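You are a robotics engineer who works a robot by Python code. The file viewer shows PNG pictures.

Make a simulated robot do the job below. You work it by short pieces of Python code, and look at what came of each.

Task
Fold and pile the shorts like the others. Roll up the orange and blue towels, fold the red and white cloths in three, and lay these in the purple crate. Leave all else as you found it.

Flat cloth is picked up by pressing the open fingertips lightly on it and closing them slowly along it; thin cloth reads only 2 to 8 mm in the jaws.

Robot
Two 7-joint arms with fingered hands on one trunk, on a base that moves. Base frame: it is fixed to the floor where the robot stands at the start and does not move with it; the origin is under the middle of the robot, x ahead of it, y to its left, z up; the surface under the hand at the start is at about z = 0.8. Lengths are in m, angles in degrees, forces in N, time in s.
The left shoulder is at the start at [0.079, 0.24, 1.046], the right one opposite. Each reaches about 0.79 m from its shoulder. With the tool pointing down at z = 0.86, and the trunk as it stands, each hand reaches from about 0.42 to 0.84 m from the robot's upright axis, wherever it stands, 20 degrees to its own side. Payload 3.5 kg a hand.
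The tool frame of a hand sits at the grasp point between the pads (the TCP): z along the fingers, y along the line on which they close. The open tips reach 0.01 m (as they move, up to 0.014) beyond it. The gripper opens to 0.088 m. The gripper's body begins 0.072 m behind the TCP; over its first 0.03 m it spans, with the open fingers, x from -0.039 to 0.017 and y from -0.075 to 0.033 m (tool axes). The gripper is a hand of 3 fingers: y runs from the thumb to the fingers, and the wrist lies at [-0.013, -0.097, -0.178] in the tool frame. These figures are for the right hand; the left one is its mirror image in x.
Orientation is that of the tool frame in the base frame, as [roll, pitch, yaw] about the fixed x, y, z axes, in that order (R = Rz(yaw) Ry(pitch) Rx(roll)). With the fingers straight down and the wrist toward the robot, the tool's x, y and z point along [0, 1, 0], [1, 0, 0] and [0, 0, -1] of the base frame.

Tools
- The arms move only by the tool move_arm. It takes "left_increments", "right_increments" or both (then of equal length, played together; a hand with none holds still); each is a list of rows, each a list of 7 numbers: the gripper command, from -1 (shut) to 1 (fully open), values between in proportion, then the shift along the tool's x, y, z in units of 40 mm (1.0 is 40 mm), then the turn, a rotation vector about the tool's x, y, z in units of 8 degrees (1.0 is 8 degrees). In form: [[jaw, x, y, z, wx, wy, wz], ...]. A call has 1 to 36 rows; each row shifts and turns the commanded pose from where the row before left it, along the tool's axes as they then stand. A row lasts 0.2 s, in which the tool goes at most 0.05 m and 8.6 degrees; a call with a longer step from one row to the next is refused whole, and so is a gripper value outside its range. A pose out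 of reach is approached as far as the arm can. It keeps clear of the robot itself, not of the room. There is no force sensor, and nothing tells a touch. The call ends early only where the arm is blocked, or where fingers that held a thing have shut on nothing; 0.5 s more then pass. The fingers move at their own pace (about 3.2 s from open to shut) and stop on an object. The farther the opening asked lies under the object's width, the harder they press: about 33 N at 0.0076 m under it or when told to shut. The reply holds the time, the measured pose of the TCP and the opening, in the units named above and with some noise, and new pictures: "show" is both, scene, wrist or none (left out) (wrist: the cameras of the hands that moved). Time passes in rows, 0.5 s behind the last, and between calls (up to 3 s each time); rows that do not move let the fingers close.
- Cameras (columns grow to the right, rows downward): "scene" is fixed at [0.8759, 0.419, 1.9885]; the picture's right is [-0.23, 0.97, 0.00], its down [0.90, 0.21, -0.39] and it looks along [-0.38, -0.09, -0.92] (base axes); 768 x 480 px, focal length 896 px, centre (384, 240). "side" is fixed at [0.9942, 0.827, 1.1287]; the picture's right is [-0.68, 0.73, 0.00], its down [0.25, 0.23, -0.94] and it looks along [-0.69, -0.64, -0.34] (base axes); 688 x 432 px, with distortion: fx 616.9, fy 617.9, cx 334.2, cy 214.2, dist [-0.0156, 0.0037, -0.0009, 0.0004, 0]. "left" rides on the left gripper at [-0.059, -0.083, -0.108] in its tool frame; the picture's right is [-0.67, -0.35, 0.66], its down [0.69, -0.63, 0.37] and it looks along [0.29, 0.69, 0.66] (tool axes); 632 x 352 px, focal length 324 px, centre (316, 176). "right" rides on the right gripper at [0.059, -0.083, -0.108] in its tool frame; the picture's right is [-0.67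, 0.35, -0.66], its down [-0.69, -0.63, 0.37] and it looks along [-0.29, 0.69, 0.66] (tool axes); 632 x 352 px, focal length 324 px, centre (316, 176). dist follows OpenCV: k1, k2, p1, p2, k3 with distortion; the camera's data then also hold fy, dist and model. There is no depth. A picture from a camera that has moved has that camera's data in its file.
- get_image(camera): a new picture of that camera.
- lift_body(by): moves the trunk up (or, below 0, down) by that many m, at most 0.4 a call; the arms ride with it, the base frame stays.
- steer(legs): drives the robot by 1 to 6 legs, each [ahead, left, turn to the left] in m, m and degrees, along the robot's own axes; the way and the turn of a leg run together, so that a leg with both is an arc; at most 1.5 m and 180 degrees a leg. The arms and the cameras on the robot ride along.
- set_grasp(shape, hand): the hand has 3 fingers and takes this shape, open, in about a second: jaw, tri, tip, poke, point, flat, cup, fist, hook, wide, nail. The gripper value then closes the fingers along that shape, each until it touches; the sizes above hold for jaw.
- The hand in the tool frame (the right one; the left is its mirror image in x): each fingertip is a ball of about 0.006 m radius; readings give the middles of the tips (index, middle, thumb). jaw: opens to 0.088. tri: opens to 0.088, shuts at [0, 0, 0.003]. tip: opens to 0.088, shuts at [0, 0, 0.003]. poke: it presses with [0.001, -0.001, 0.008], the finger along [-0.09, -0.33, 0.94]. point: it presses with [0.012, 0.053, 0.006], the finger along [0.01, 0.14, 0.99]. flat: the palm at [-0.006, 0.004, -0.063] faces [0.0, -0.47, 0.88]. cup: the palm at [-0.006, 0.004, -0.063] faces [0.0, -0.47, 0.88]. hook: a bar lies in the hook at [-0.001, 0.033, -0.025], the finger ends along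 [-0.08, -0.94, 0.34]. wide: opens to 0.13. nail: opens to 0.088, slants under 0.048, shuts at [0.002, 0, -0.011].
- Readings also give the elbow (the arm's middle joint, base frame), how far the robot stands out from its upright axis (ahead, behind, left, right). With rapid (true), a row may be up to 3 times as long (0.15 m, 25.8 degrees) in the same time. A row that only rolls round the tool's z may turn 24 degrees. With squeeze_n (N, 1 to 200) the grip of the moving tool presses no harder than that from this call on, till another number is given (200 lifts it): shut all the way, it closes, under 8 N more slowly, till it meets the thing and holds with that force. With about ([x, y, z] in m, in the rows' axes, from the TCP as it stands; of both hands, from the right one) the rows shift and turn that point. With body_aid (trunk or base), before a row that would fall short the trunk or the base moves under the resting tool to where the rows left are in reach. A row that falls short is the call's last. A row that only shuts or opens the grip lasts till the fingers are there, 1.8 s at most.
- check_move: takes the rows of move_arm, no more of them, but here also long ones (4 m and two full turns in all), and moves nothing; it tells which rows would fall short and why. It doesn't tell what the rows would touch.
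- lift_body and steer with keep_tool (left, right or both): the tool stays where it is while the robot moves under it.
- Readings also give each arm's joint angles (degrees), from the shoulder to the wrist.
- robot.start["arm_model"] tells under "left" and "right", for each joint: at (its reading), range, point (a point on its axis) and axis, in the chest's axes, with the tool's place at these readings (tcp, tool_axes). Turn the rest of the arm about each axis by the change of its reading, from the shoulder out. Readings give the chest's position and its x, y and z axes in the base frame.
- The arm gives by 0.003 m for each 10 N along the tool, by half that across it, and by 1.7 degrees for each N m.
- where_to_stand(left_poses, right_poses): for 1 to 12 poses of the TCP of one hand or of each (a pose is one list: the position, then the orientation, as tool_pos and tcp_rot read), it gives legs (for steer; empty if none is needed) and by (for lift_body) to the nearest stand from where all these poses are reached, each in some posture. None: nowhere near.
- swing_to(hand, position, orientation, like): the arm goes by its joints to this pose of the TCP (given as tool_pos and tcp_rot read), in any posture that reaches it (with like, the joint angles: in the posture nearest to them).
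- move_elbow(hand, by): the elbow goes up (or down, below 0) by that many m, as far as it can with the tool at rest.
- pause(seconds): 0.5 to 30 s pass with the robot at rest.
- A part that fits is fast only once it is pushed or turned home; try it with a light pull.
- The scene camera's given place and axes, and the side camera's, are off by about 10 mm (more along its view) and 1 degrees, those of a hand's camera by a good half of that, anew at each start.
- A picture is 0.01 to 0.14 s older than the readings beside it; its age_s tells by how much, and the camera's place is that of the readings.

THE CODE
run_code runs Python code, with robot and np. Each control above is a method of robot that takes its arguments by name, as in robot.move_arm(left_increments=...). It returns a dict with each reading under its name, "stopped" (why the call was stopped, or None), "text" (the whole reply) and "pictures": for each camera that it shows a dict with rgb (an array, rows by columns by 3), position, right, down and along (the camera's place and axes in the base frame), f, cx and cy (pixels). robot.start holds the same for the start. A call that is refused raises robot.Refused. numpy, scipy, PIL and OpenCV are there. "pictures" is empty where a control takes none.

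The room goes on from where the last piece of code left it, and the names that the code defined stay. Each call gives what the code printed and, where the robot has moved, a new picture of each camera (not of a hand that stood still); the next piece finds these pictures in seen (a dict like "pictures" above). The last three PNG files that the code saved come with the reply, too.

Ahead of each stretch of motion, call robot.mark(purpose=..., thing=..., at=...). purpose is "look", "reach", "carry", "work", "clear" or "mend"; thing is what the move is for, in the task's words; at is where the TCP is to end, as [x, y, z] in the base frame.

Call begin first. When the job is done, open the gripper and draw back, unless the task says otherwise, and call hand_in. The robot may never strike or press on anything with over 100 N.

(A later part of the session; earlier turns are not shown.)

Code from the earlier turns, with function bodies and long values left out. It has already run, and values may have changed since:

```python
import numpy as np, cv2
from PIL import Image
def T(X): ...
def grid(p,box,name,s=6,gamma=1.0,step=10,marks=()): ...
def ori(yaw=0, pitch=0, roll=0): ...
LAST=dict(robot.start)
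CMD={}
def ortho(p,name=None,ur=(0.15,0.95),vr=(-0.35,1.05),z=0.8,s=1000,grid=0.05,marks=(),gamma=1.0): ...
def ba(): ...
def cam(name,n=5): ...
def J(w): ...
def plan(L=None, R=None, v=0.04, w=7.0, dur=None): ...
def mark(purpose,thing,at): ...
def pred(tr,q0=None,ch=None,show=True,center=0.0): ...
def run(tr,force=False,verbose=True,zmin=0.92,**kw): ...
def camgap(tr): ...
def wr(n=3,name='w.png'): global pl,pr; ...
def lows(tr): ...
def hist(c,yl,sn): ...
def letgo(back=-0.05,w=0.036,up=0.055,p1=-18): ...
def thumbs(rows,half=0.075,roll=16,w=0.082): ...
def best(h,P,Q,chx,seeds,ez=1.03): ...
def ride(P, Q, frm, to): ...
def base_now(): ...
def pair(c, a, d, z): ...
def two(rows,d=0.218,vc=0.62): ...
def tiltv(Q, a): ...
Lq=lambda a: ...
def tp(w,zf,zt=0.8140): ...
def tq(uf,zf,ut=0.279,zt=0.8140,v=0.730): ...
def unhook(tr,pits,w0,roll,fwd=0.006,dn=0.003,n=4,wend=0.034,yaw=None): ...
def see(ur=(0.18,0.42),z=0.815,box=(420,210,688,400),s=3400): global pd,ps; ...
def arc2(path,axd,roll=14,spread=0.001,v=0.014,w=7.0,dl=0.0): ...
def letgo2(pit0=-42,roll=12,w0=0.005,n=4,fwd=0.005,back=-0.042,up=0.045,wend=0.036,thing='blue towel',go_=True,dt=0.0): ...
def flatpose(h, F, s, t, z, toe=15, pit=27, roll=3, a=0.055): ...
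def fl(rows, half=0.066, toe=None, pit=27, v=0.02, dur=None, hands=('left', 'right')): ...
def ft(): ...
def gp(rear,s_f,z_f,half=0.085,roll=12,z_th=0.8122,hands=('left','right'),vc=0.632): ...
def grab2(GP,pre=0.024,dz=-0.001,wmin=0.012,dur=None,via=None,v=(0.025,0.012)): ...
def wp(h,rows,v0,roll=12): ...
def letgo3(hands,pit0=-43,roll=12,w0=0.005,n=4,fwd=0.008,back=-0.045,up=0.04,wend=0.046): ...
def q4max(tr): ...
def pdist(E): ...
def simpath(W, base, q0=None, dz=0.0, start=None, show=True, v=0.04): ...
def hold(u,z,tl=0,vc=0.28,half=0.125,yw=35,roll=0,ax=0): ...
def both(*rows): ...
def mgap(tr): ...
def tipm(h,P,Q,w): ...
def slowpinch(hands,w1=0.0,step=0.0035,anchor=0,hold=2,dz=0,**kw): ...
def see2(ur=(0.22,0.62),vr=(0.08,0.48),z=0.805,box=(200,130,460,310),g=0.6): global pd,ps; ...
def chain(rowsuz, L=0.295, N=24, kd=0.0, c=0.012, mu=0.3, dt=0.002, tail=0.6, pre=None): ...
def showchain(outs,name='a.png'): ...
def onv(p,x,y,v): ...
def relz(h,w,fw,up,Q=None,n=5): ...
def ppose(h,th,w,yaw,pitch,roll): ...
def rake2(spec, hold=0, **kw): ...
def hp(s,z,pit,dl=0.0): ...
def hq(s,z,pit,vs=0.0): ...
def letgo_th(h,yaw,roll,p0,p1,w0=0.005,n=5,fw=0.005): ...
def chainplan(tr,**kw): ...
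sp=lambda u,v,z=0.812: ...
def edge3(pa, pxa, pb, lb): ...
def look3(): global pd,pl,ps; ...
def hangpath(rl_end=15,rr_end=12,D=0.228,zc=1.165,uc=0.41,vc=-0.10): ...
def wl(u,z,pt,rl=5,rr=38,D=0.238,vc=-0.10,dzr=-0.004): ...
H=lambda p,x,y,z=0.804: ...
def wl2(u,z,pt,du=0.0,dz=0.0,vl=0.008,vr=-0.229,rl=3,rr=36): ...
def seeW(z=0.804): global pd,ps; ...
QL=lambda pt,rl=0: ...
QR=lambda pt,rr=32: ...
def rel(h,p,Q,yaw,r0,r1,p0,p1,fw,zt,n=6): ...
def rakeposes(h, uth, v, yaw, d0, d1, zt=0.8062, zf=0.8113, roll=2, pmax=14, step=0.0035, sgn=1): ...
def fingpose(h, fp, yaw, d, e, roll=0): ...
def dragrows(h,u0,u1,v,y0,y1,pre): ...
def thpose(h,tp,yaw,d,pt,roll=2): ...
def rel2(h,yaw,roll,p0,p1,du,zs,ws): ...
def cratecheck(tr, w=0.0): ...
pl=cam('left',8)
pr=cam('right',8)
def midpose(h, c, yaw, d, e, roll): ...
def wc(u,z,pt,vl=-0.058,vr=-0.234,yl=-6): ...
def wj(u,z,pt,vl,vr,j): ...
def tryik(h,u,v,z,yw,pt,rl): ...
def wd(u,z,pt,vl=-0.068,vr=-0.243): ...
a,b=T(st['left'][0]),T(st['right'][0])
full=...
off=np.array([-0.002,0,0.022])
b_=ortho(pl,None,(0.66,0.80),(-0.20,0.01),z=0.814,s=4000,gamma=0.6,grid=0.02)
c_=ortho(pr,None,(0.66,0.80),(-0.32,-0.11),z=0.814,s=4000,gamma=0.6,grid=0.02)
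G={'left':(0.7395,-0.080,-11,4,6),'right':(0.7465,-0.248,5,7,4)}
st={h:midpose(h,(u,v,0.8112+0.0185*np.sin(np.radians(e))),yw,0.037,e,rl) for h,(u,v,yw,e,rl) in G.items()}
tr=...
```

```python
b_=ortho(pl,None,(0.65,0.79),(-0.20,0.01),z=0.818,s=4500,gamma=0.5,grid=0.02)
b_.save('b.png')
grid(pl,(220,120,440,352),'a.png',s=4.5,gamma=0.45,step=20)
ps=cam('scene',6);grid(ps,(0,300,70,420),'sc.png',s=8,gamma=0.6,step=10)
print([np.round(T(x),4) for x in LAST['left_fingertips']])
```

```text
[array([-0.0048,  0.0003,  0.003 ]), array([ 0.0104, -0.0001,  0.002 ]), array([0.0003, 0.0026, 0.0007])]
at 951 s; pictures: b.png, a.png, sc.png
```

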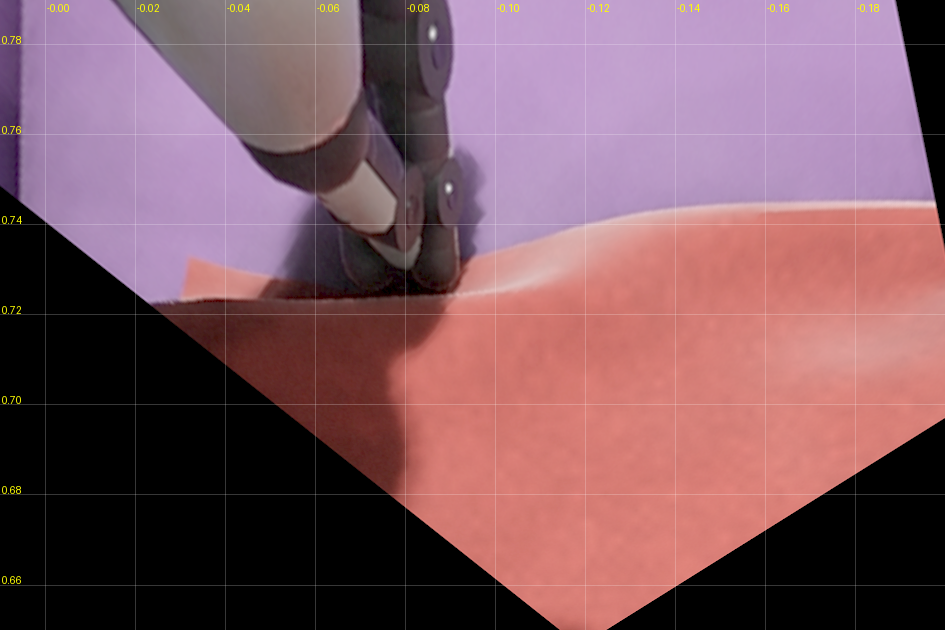

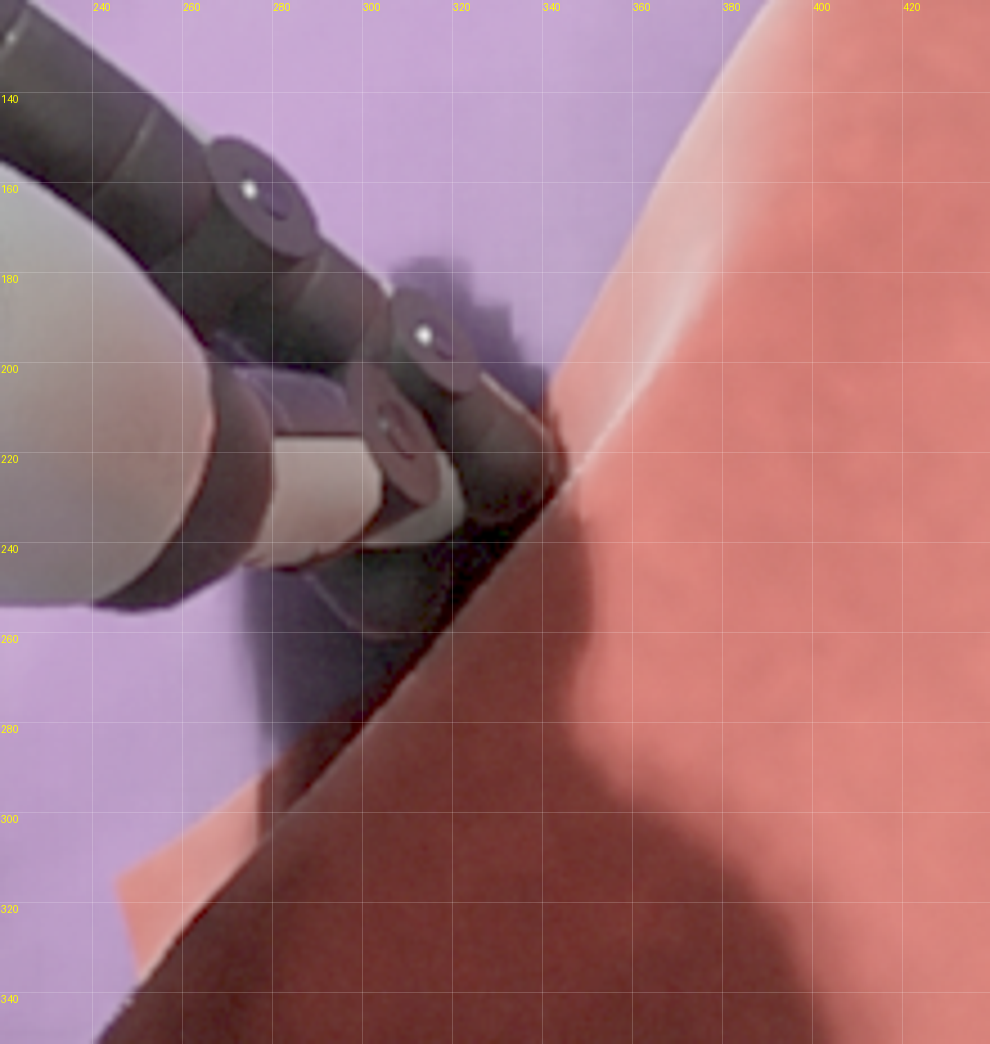

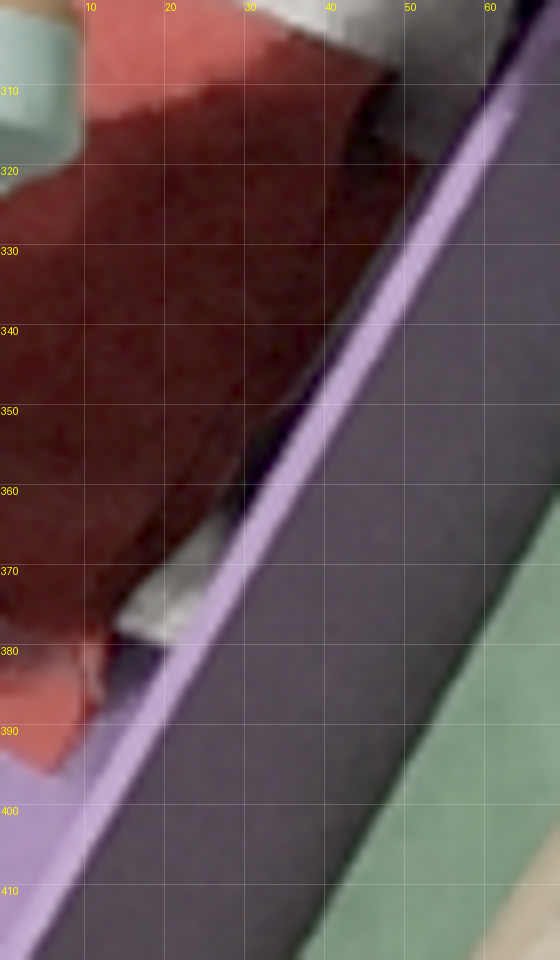

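```python
p,Q,j=fingpose('left',(0.741,-0.083,0.836),-11,0.038,9,6)
p0=T(CMD['left'][0])
tr=plan(L=[(p0+np.array([0,0,0.022]),None,J(0.028)),(T(p),Q,J(0.026))],v=0.008,dur=np.array([3,3]))
print(len(tr['left']),round(mgap(tr),3));q=pred(tr)
mark('mend','red cloth',tuple(T(p)))
r=run(tr,force=True);wr()
ortho(pl,'b.png',(0.65,0.79),(-0.20,0.01),z=0.818,s=4500,gamma=0.5,grid=0.02)
```

```text
7 0.029
 pred left q [95, 12, -43, 29, 72, -77, 49] el end [0.41 0.1  1.02] min z 1.02 v 0.09..0.10 err 0.0003
t 953.3 base [-0.0018 -0.0457] -11.0 chest [ 0.0457 -0.052   1.0602]
  left [ 0.7226 -0.0792  0.8414] err mm [-0.2  2.   0. ] 0.3 deg w 0.024 tipz [0.8294 0.8278 0.835 ] q [94, 13, -43, 33, 72, -79, 51] el [0.41 0.12 1.02]
at 953 s; pictures: scene, left, side, w.png, b.png
```

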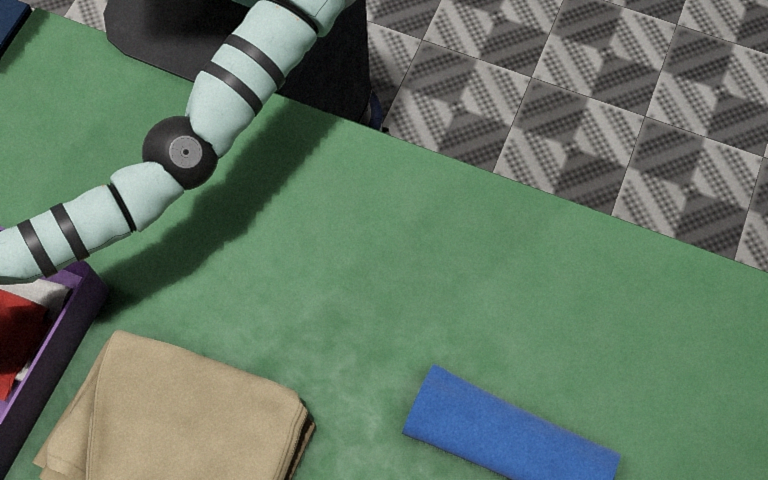

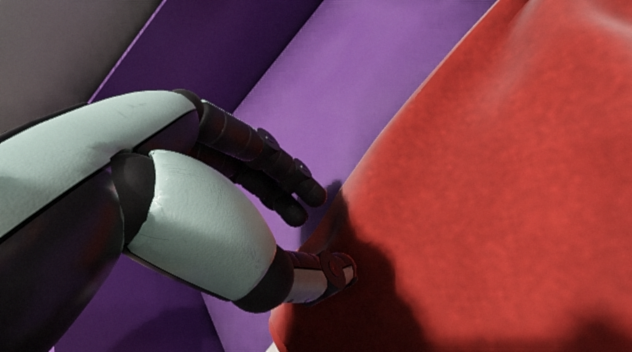

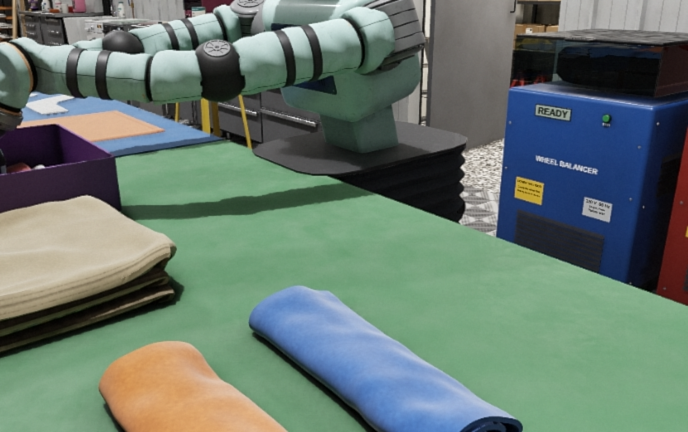

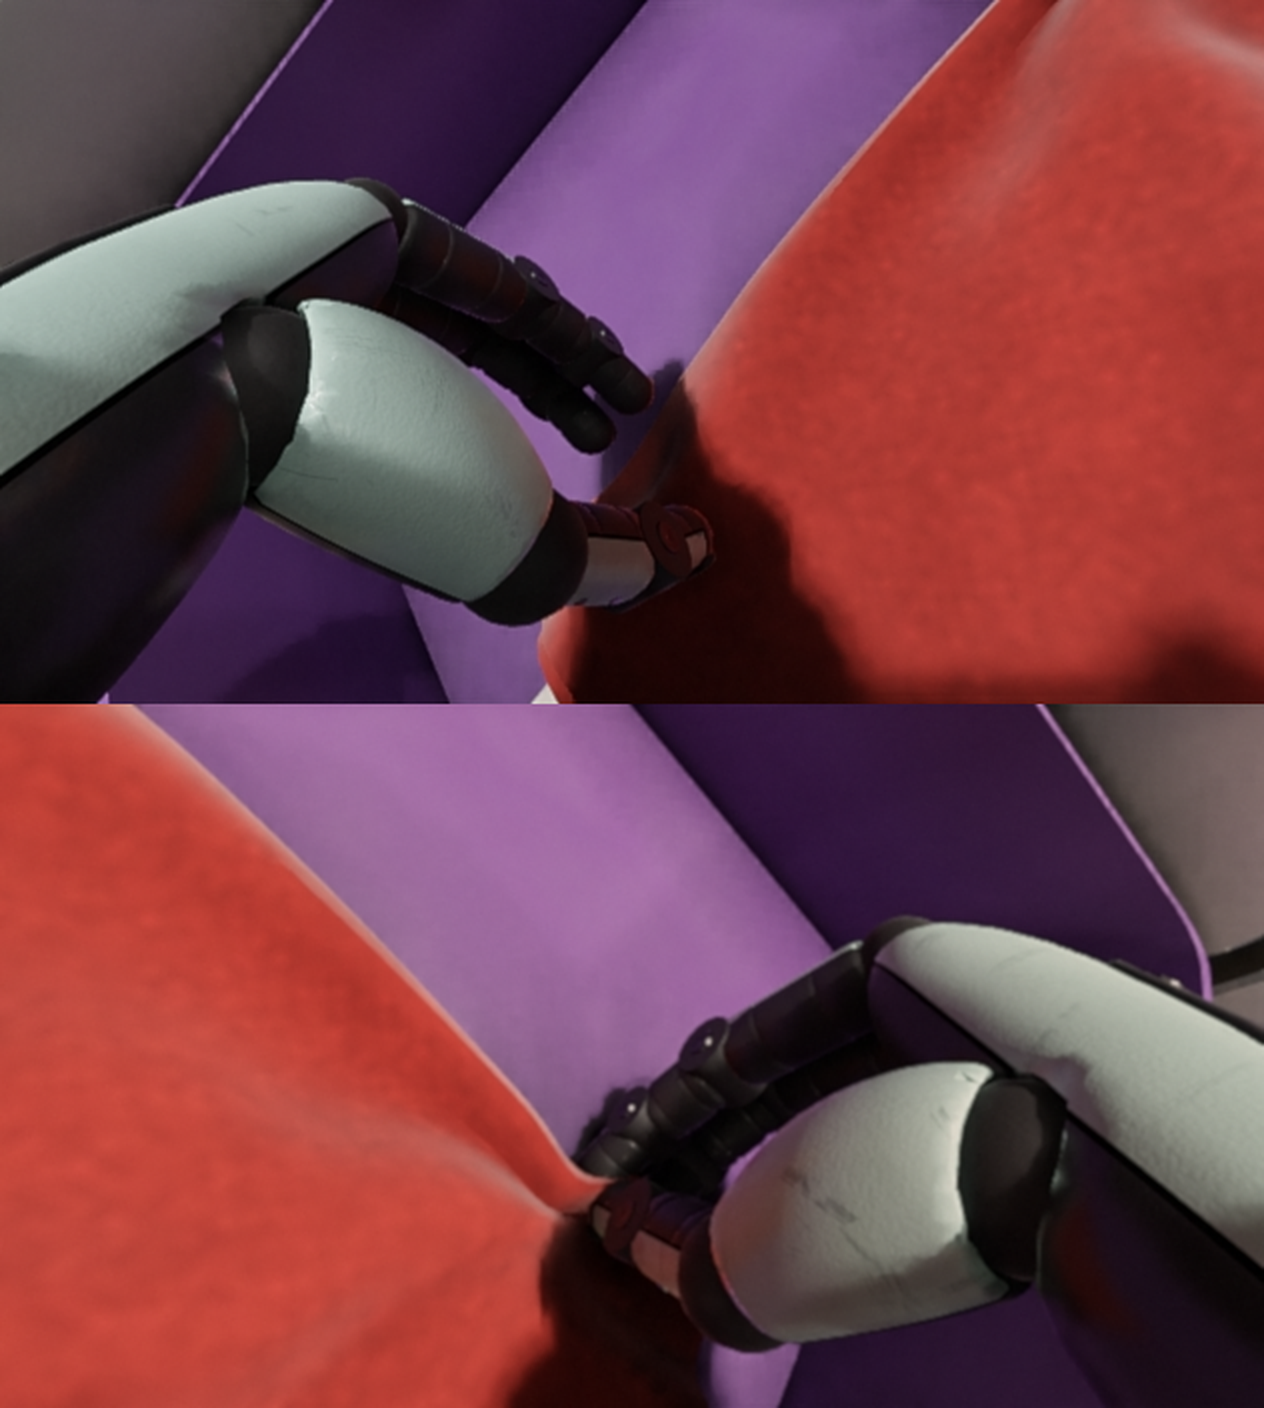

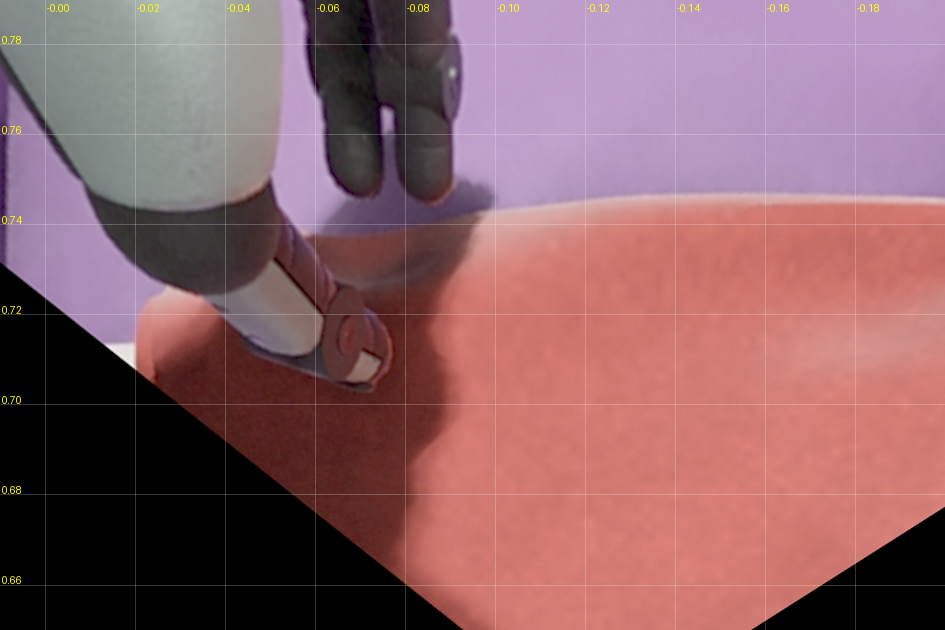

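```python
S=[(0.746,0.827,0.042,10.3),(0.7485,0.817,0.044,10.6),(0.7485,0.8115,0.044,10.8),(0.743,0.8115,0.040,12.0),(0.738,0.812,0.035,13),(0.7355,0.8132,0.030,13),(0.735,0.814,0.025,12.3),(0.735,0.8143,0.0205,11.5),(0.735,0.8143,0.017,11)]
x=[fingpose('left',(uf,-0.080,zf),-11,d,e,7) for uf,zf,d,e in S]
x.insert(3,x[2])
x+=[(x[-1][0],x[-1][1],-1)]*3
tr={'left':x};print(round(mgap(tr),3),lows(tr),cratecheck(tr))
for k in (3,5,6,9): pred({'left':x[:k]})
```

```text
0.031 {'left': np.float64(0.8069)} {'left': (np.float64(0.0426), ('left', 2, 12))}
 pred left q [99, 6, -43, 11, 75, -69, 37] el end [0.4  0.07 1.04] min z 1.03 v 0.07..0.09 err 0.0027
 pred left q [100, 6, -46, 11, 78, -70, 37] el end [0.4  0.07 1.04] min z 1.03 v 0.07..0.09 err 0.0029
 pred left q [99, 7, -47, 13, 79, -71, 39] el end [0.4  0.07 1.04] min z 1.03 v 0.07..0.09 err 0.0032
 pred left q [99, 7, -49, 14, 80, -68, 39] el end [0.4  0.07 1.03] min z 1.03 v 0.07..0.09 err 0.0032
at 953 s; pictures: none, as the robot has not moved
```

```python
for yw,rl,de in ((-11,10,1.0),(-16,9,1.0),(-6,10,1.0),(-11,10,2.0)):
    x=[fingpose('left',(uf,-0.080,zf),yw,d,e-de,rl) for uf,zf,d,e in S]
    print(yw,rl,de,lows({'left':x}))
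    for k in (3,5,9): pred({'left':x[:k]})
```

```text
-11 10 1.0 {'left': np.float64(0.8063)}
 pred left q [96, 9, -41, 19, 74, -70, 40] el end [0.4  0.09 1.02] min z 1.02 v 0.09..0.11 err 0.0002
 pred left q [96, 9, -40, 18, 75, -72, 41] el end [0.4  0.09 1.03] min z 1.02 v 0.09..0.11 err 0.0002
 pred left q [92, 12, -42, 28, 72, -71, 45] el end [0.41 0.11 1.01] min z 1.01 v 0.09..0.11 err 0.0002
-16 9 1.0 {'left': np.float64(0.8065)}
 pred left q [99, 7, -40, 11, 77, -67, 29] el end [0.4  0.08 1.04] min z 1.02 v 0.08..0.10 err 0.0013
 pred left q [99, 7, -41, 11, 79, -70, 30] el end [0.4  0.08 1.04] min z 1.02 v 0.08..0.10 err 0.0017
 pred left q [94, 11, -44, 24, 76, -69, 37] el end [0.41 0.1  1.02] min z 1.02 v 0.08..0.10 err 0.0017
-6 10 1.0 {'left': np.float64(0.8063)}
 pred left q [94, 10, -43, 24, 71, -72, 50] el end [0.4  0.1  1.02] min z 1.02 v 0.10..0.11 err 0.0002
 pred left q [95, 10, -42, 23, 72, -74, 50] el end [0.4  0.09 1.02] min z 1.02 v 0.09..0.11 err 0.0002
 pred left q [92, 12, -44, 31, 69, -72, 54] el end [0.41 0.11 1.01] min z 1.01 v 0.09..0.11 err 0.0003
-11 10 2.0 {'left': np.float64(0.8061)}
 pred left q [93, 11, -42, 25, 72, -71, 44] el end [0.41 0.1  1.01] min z 1.01 v 0.10..0.12 err 0.0002
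 pred left q [94, 11, -41, 25, 74, -73, 44] el end [0.4  0.1  1.02] min z 1.01 v 0.10..0.12 err 0.0002
 pred left q [91, 13, -43, 32, 71, -71, 47] el end [0.41 0.12 1.  ] min z 1.00 v 0.10..0.12 err 0.0002
at 953 s; pictures: none, as the robot has not moved
```

```python
x=[fingpose('left',(uf,-0.078,zf),yw,d,e-0.6,rl) for (uf,zf,d,e),yw,rl in zip(S,[-8,-5]+[-4]*7,[8,9.5]+[10]*7)]
x.insert(3,x[2]);x+=[(x[-1][0],x[-1][1],-1)]*3
tr={'left':x};print(round(mgap(tr),3),lows(tr),cratecheck(tr));pred(tr)
mark('mend','red cloth',tuple(T(x[-1][0])))
r=run(tr,force=True,squeeze_n=25);wr()
```

```text
0.03 {'left': np.float64(0.8064)} {'left': (np.float64(0.0404), ('left', 9, 12))}
 pred left q [92, 12, -44, 31, 69, -73, 57] el end [0.41 0.11 1.01] min z 1.01 v 0.09..0.11 err 0.0003
t 956.4 base [-0.0018 -0.0457] -11.0 chest [ 0.0455 -0.0519  1.0603]
  left [ 0.7268 -0.0769  0.8187] err mm [-0.3  2.   0.4] 0.3 deg w 0.0048 tipz [0.8097 0.8087 0.8125] q [91, 13, -44, 34, 68, -75, 58] el [0.4  0.12 1.  ]
at 957 s; pictures: scene, left, side, w.png
```

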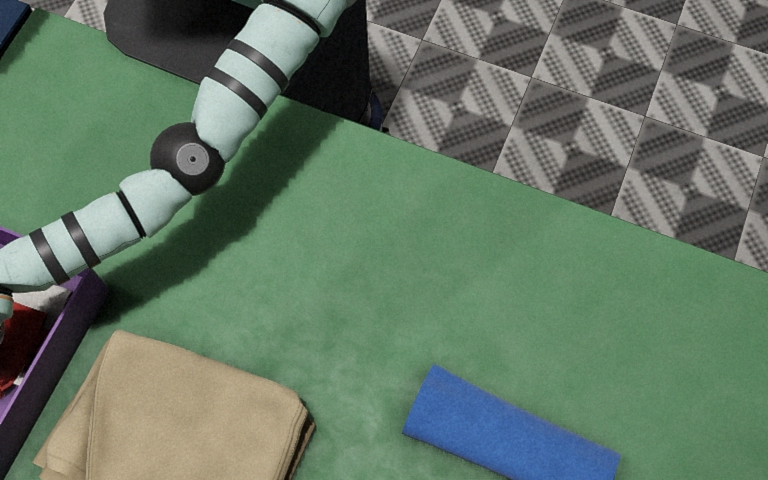

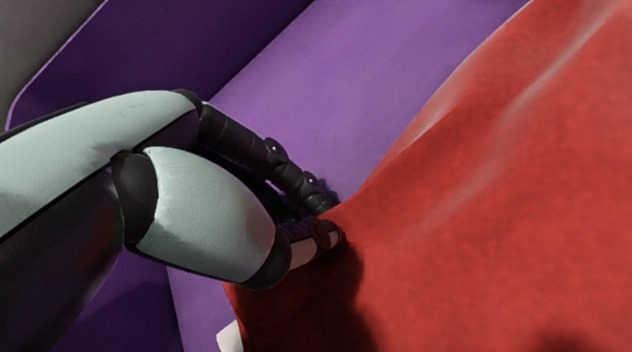

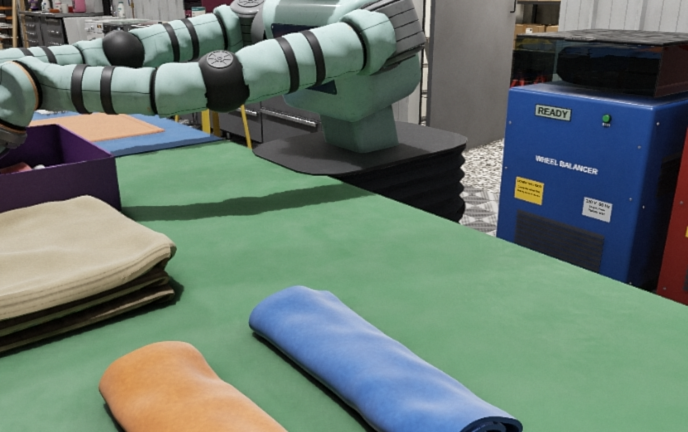

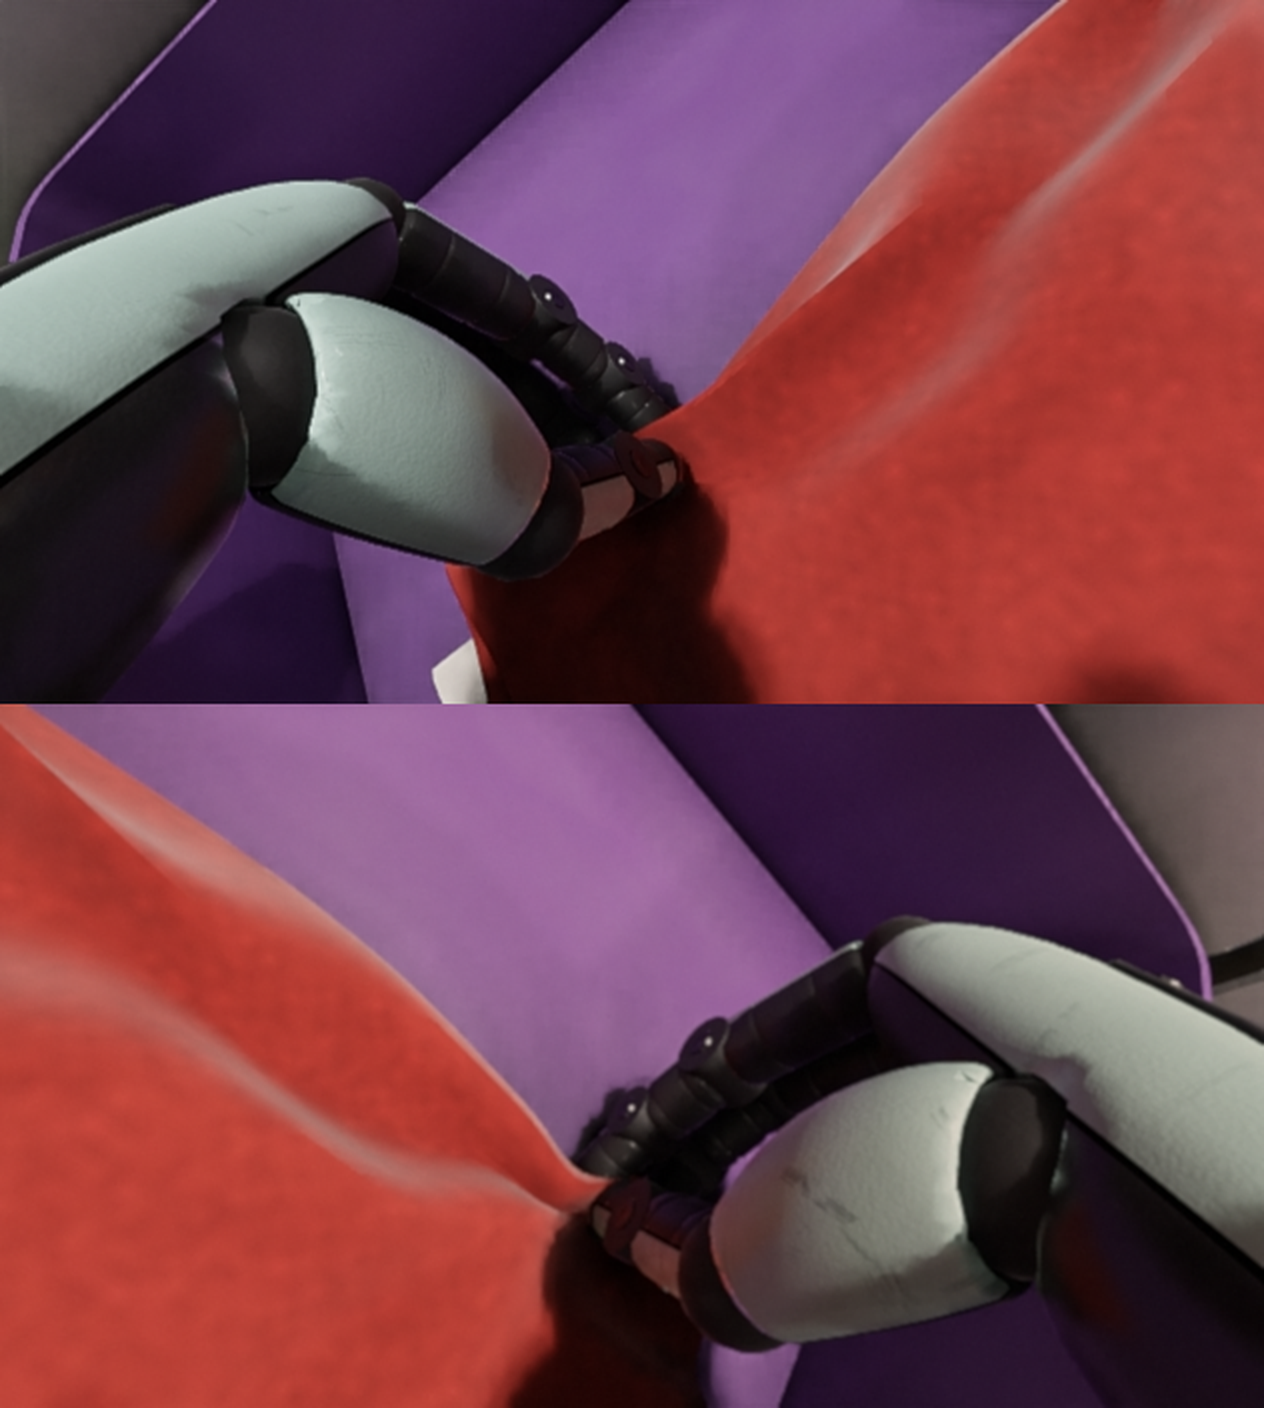

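```python
L=[((0.722,-0.078,0.845),ori(-5,-8,-9),None),((0.69,-0.076,0.905),ori(-6,-2,-7),None)]
R=[((0.737,-0.246,0.845),ori(5,-8,5),None),((0.695,-0.247,0.912),ori(6,-2,6),None)]
tr=plan(L=L,R=R,v=[0.012,0.02])
print({h:len(x) for h,x in tr.items()},mgap(tr),camgap(tr).min())
mark('mend','red cloth',(0.69,-0.076,0.905))
r=run(tr,force=True);wr()
ps=cam('scene',5);grid(ps,(0,230,110,420),'sc.png',s=5,gamma=0.7,step=20)
```

```text
{'left': 9, 'right': 9} 0.02977803822718551 0.08577803822718551
t 958.8 base [-0.0018 -0.0457] -11.0 chest [ 0.0458 -0.0523  1.059 ]
  left [ 0.6884 -0.0745  0.9051] err mm [-1.6  1.5  0.1] 0.4 deg w 0.0026 tipz [0.8963 0.8965 0.8983] q [90, 24, -45, 65, 73, -94, 78] el [0.41 0.18 1.01]
  right [ 0.6924 -0.247   0.9132] err mm [-2.6 -0.   1.2] 0.4 deg w 0.0032 tipz [0.9042 0.9034 0.9074] q [86, 47, -47, 72, 88, -85, 58] el [ 0.36 -0.43  1.03]
at 959 s; pictures: scene, right, left, side, w.png, sc.png
```

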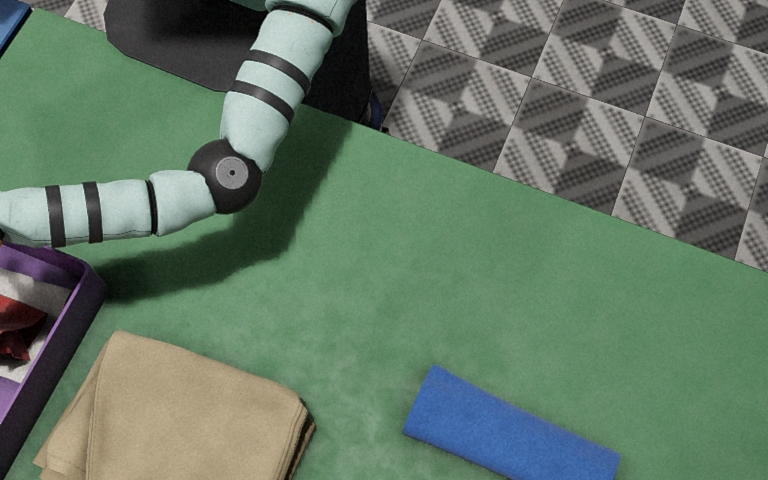

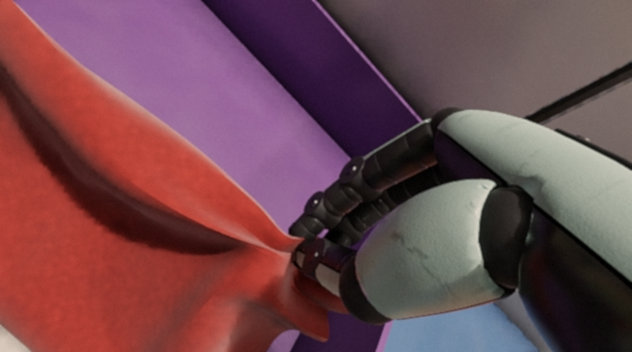

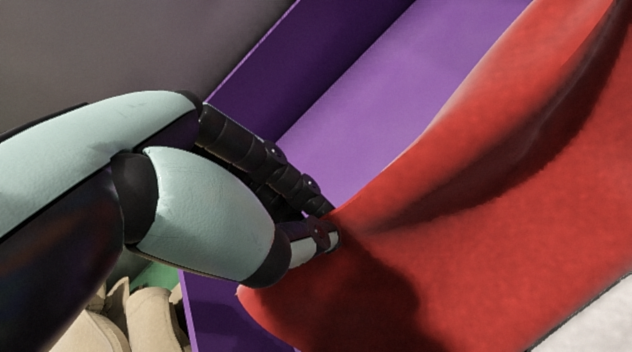

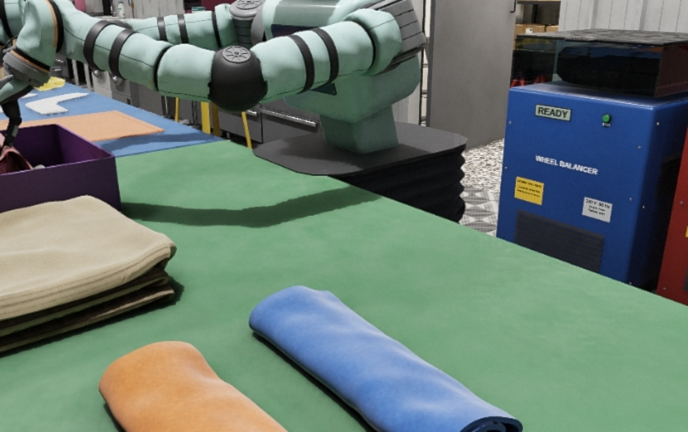

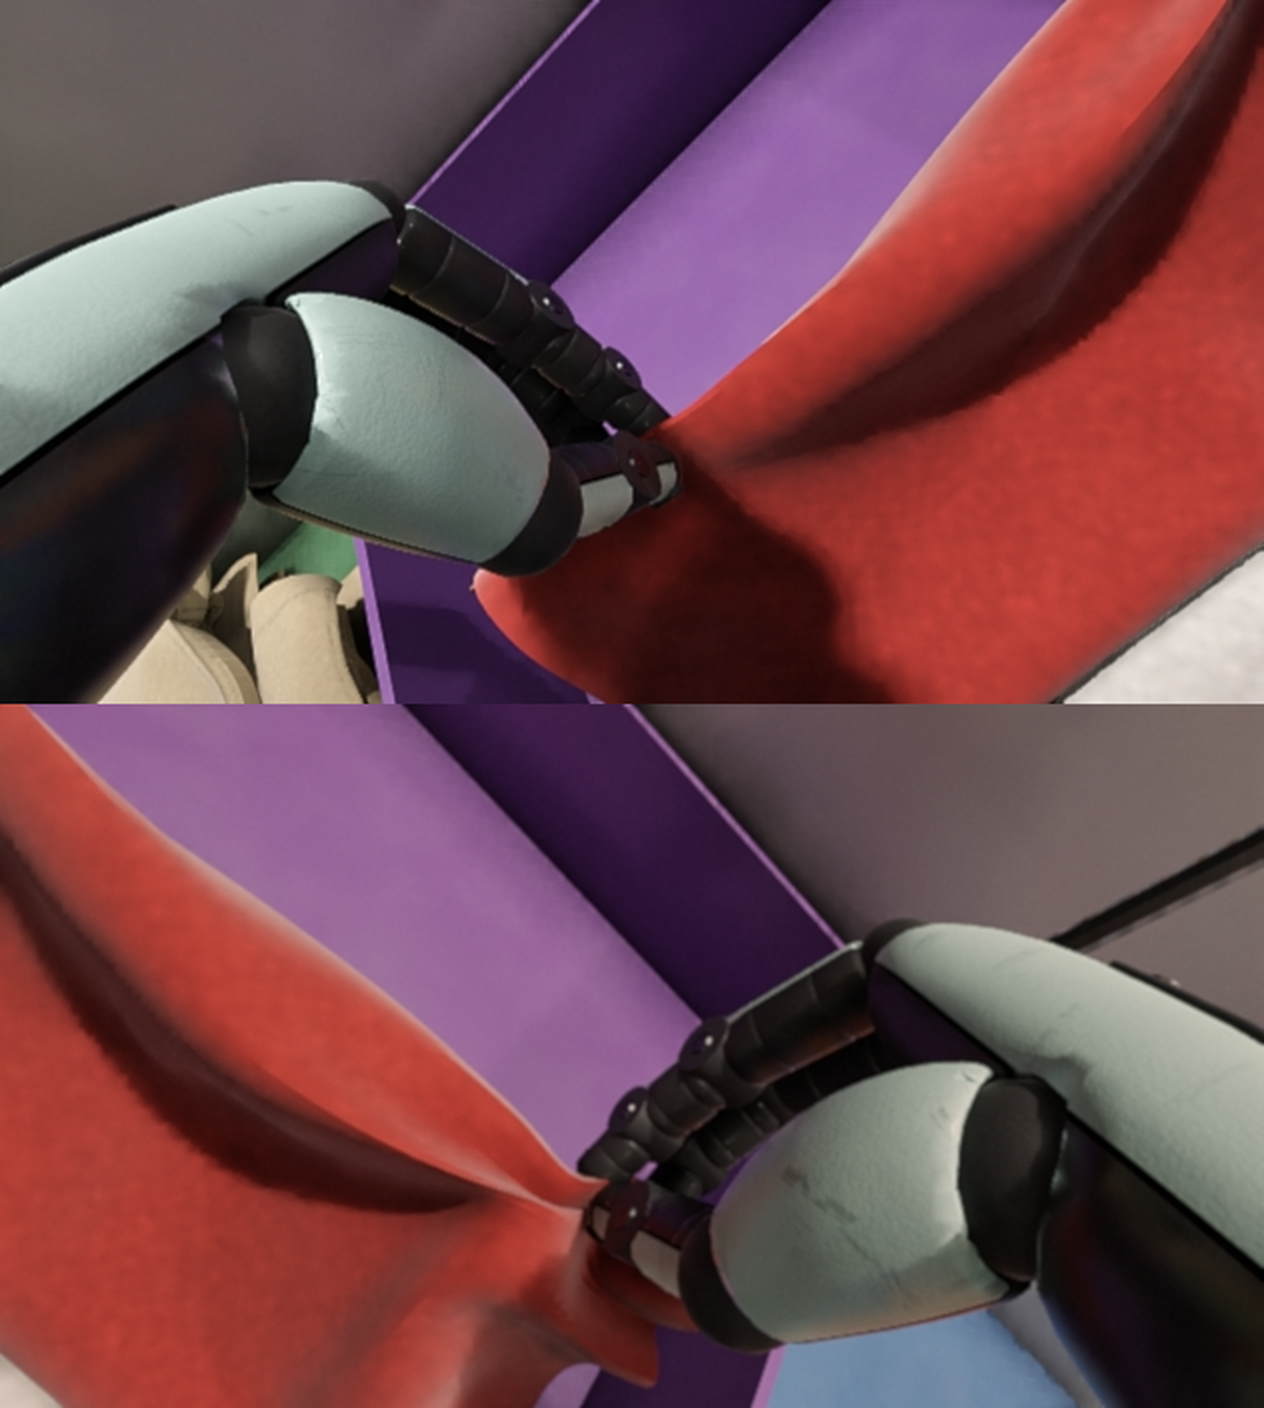

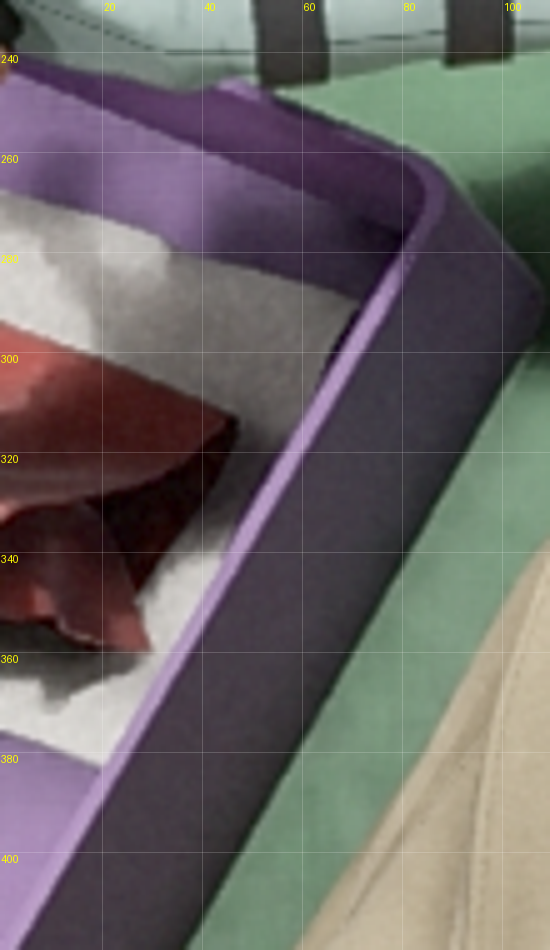

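```python
def wd(u,z,pt,vl=-0.076,vr=-0.247): return wc(u,z,pt,vl,vr)
tr=plan(**both(wd(0.655,0.985,2),wd(0.625,1.07,6),wd(0.57,1.122,8,-0.06,-0.232),wd(0.495,1.10,4,-0.015,-0.187)),v=[0.022,0.026,0.026,0.022])
print({h:len(x) for h,x in tr.items()},mgap(tr),camgap(tr).min(),q4max(tr));q=pred(tr)
mark('mend','red cloth',(0.495,-0.015,1.10))
r=run(tr,force=True);wr()
pd=cam('side',6);grid(pd,(70,0,230,180),'sd.png',s=6,gamma=0.7)
ps=cam('scene',5);grid(ps,(0,100,180,420),'sc.png',s=4,gamma=0.7,step=20)
```

```text
{'left': 17, 'right': 17} 0.035121973904641446 0.09112197390464144 {'left': np.float64(113.8), 'right': np.float64(115.9)}
 pred left q [106, 52, -44, 114, 120, -131, 125] el end [0.39 0.28 1.14] min z 1.01 v 0.17..0.28 err 0.0001
 pred right q [107, 67, -49, 116, 116, -110, 103] el end [ 0.31 -0.48  1.15] min z 1.03 v -0.48..-0.43 err 0.0001
t 962.9 base [-0.0018 -0.0457] -11.0 chest [ 0.0449 -0.0518  1.059 ]
  left [ 0.492  -0.0132  1.0999] err mm [-3.   1.8 -0.1] 0.3 deg w 0.0026 tipz [1.0917 1.0919 1.0926] q [109, 53, -46, 115, 120, -128, 125] el [0.38 0.29 1.15]
  right [ 0.4924 -0.1871  1.1016] err mm [-2.6 -0.1  1.6] 0.5 deg w 0.0 tipz [1.0931 1.0923 1.0952] q [108, 68, -50, 117, 117, -110, 103] el [ 0.3  -0.48  1.16]
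at 965 s; pictures: scene, right, left, side, w.png, sd.png, sc.png
```

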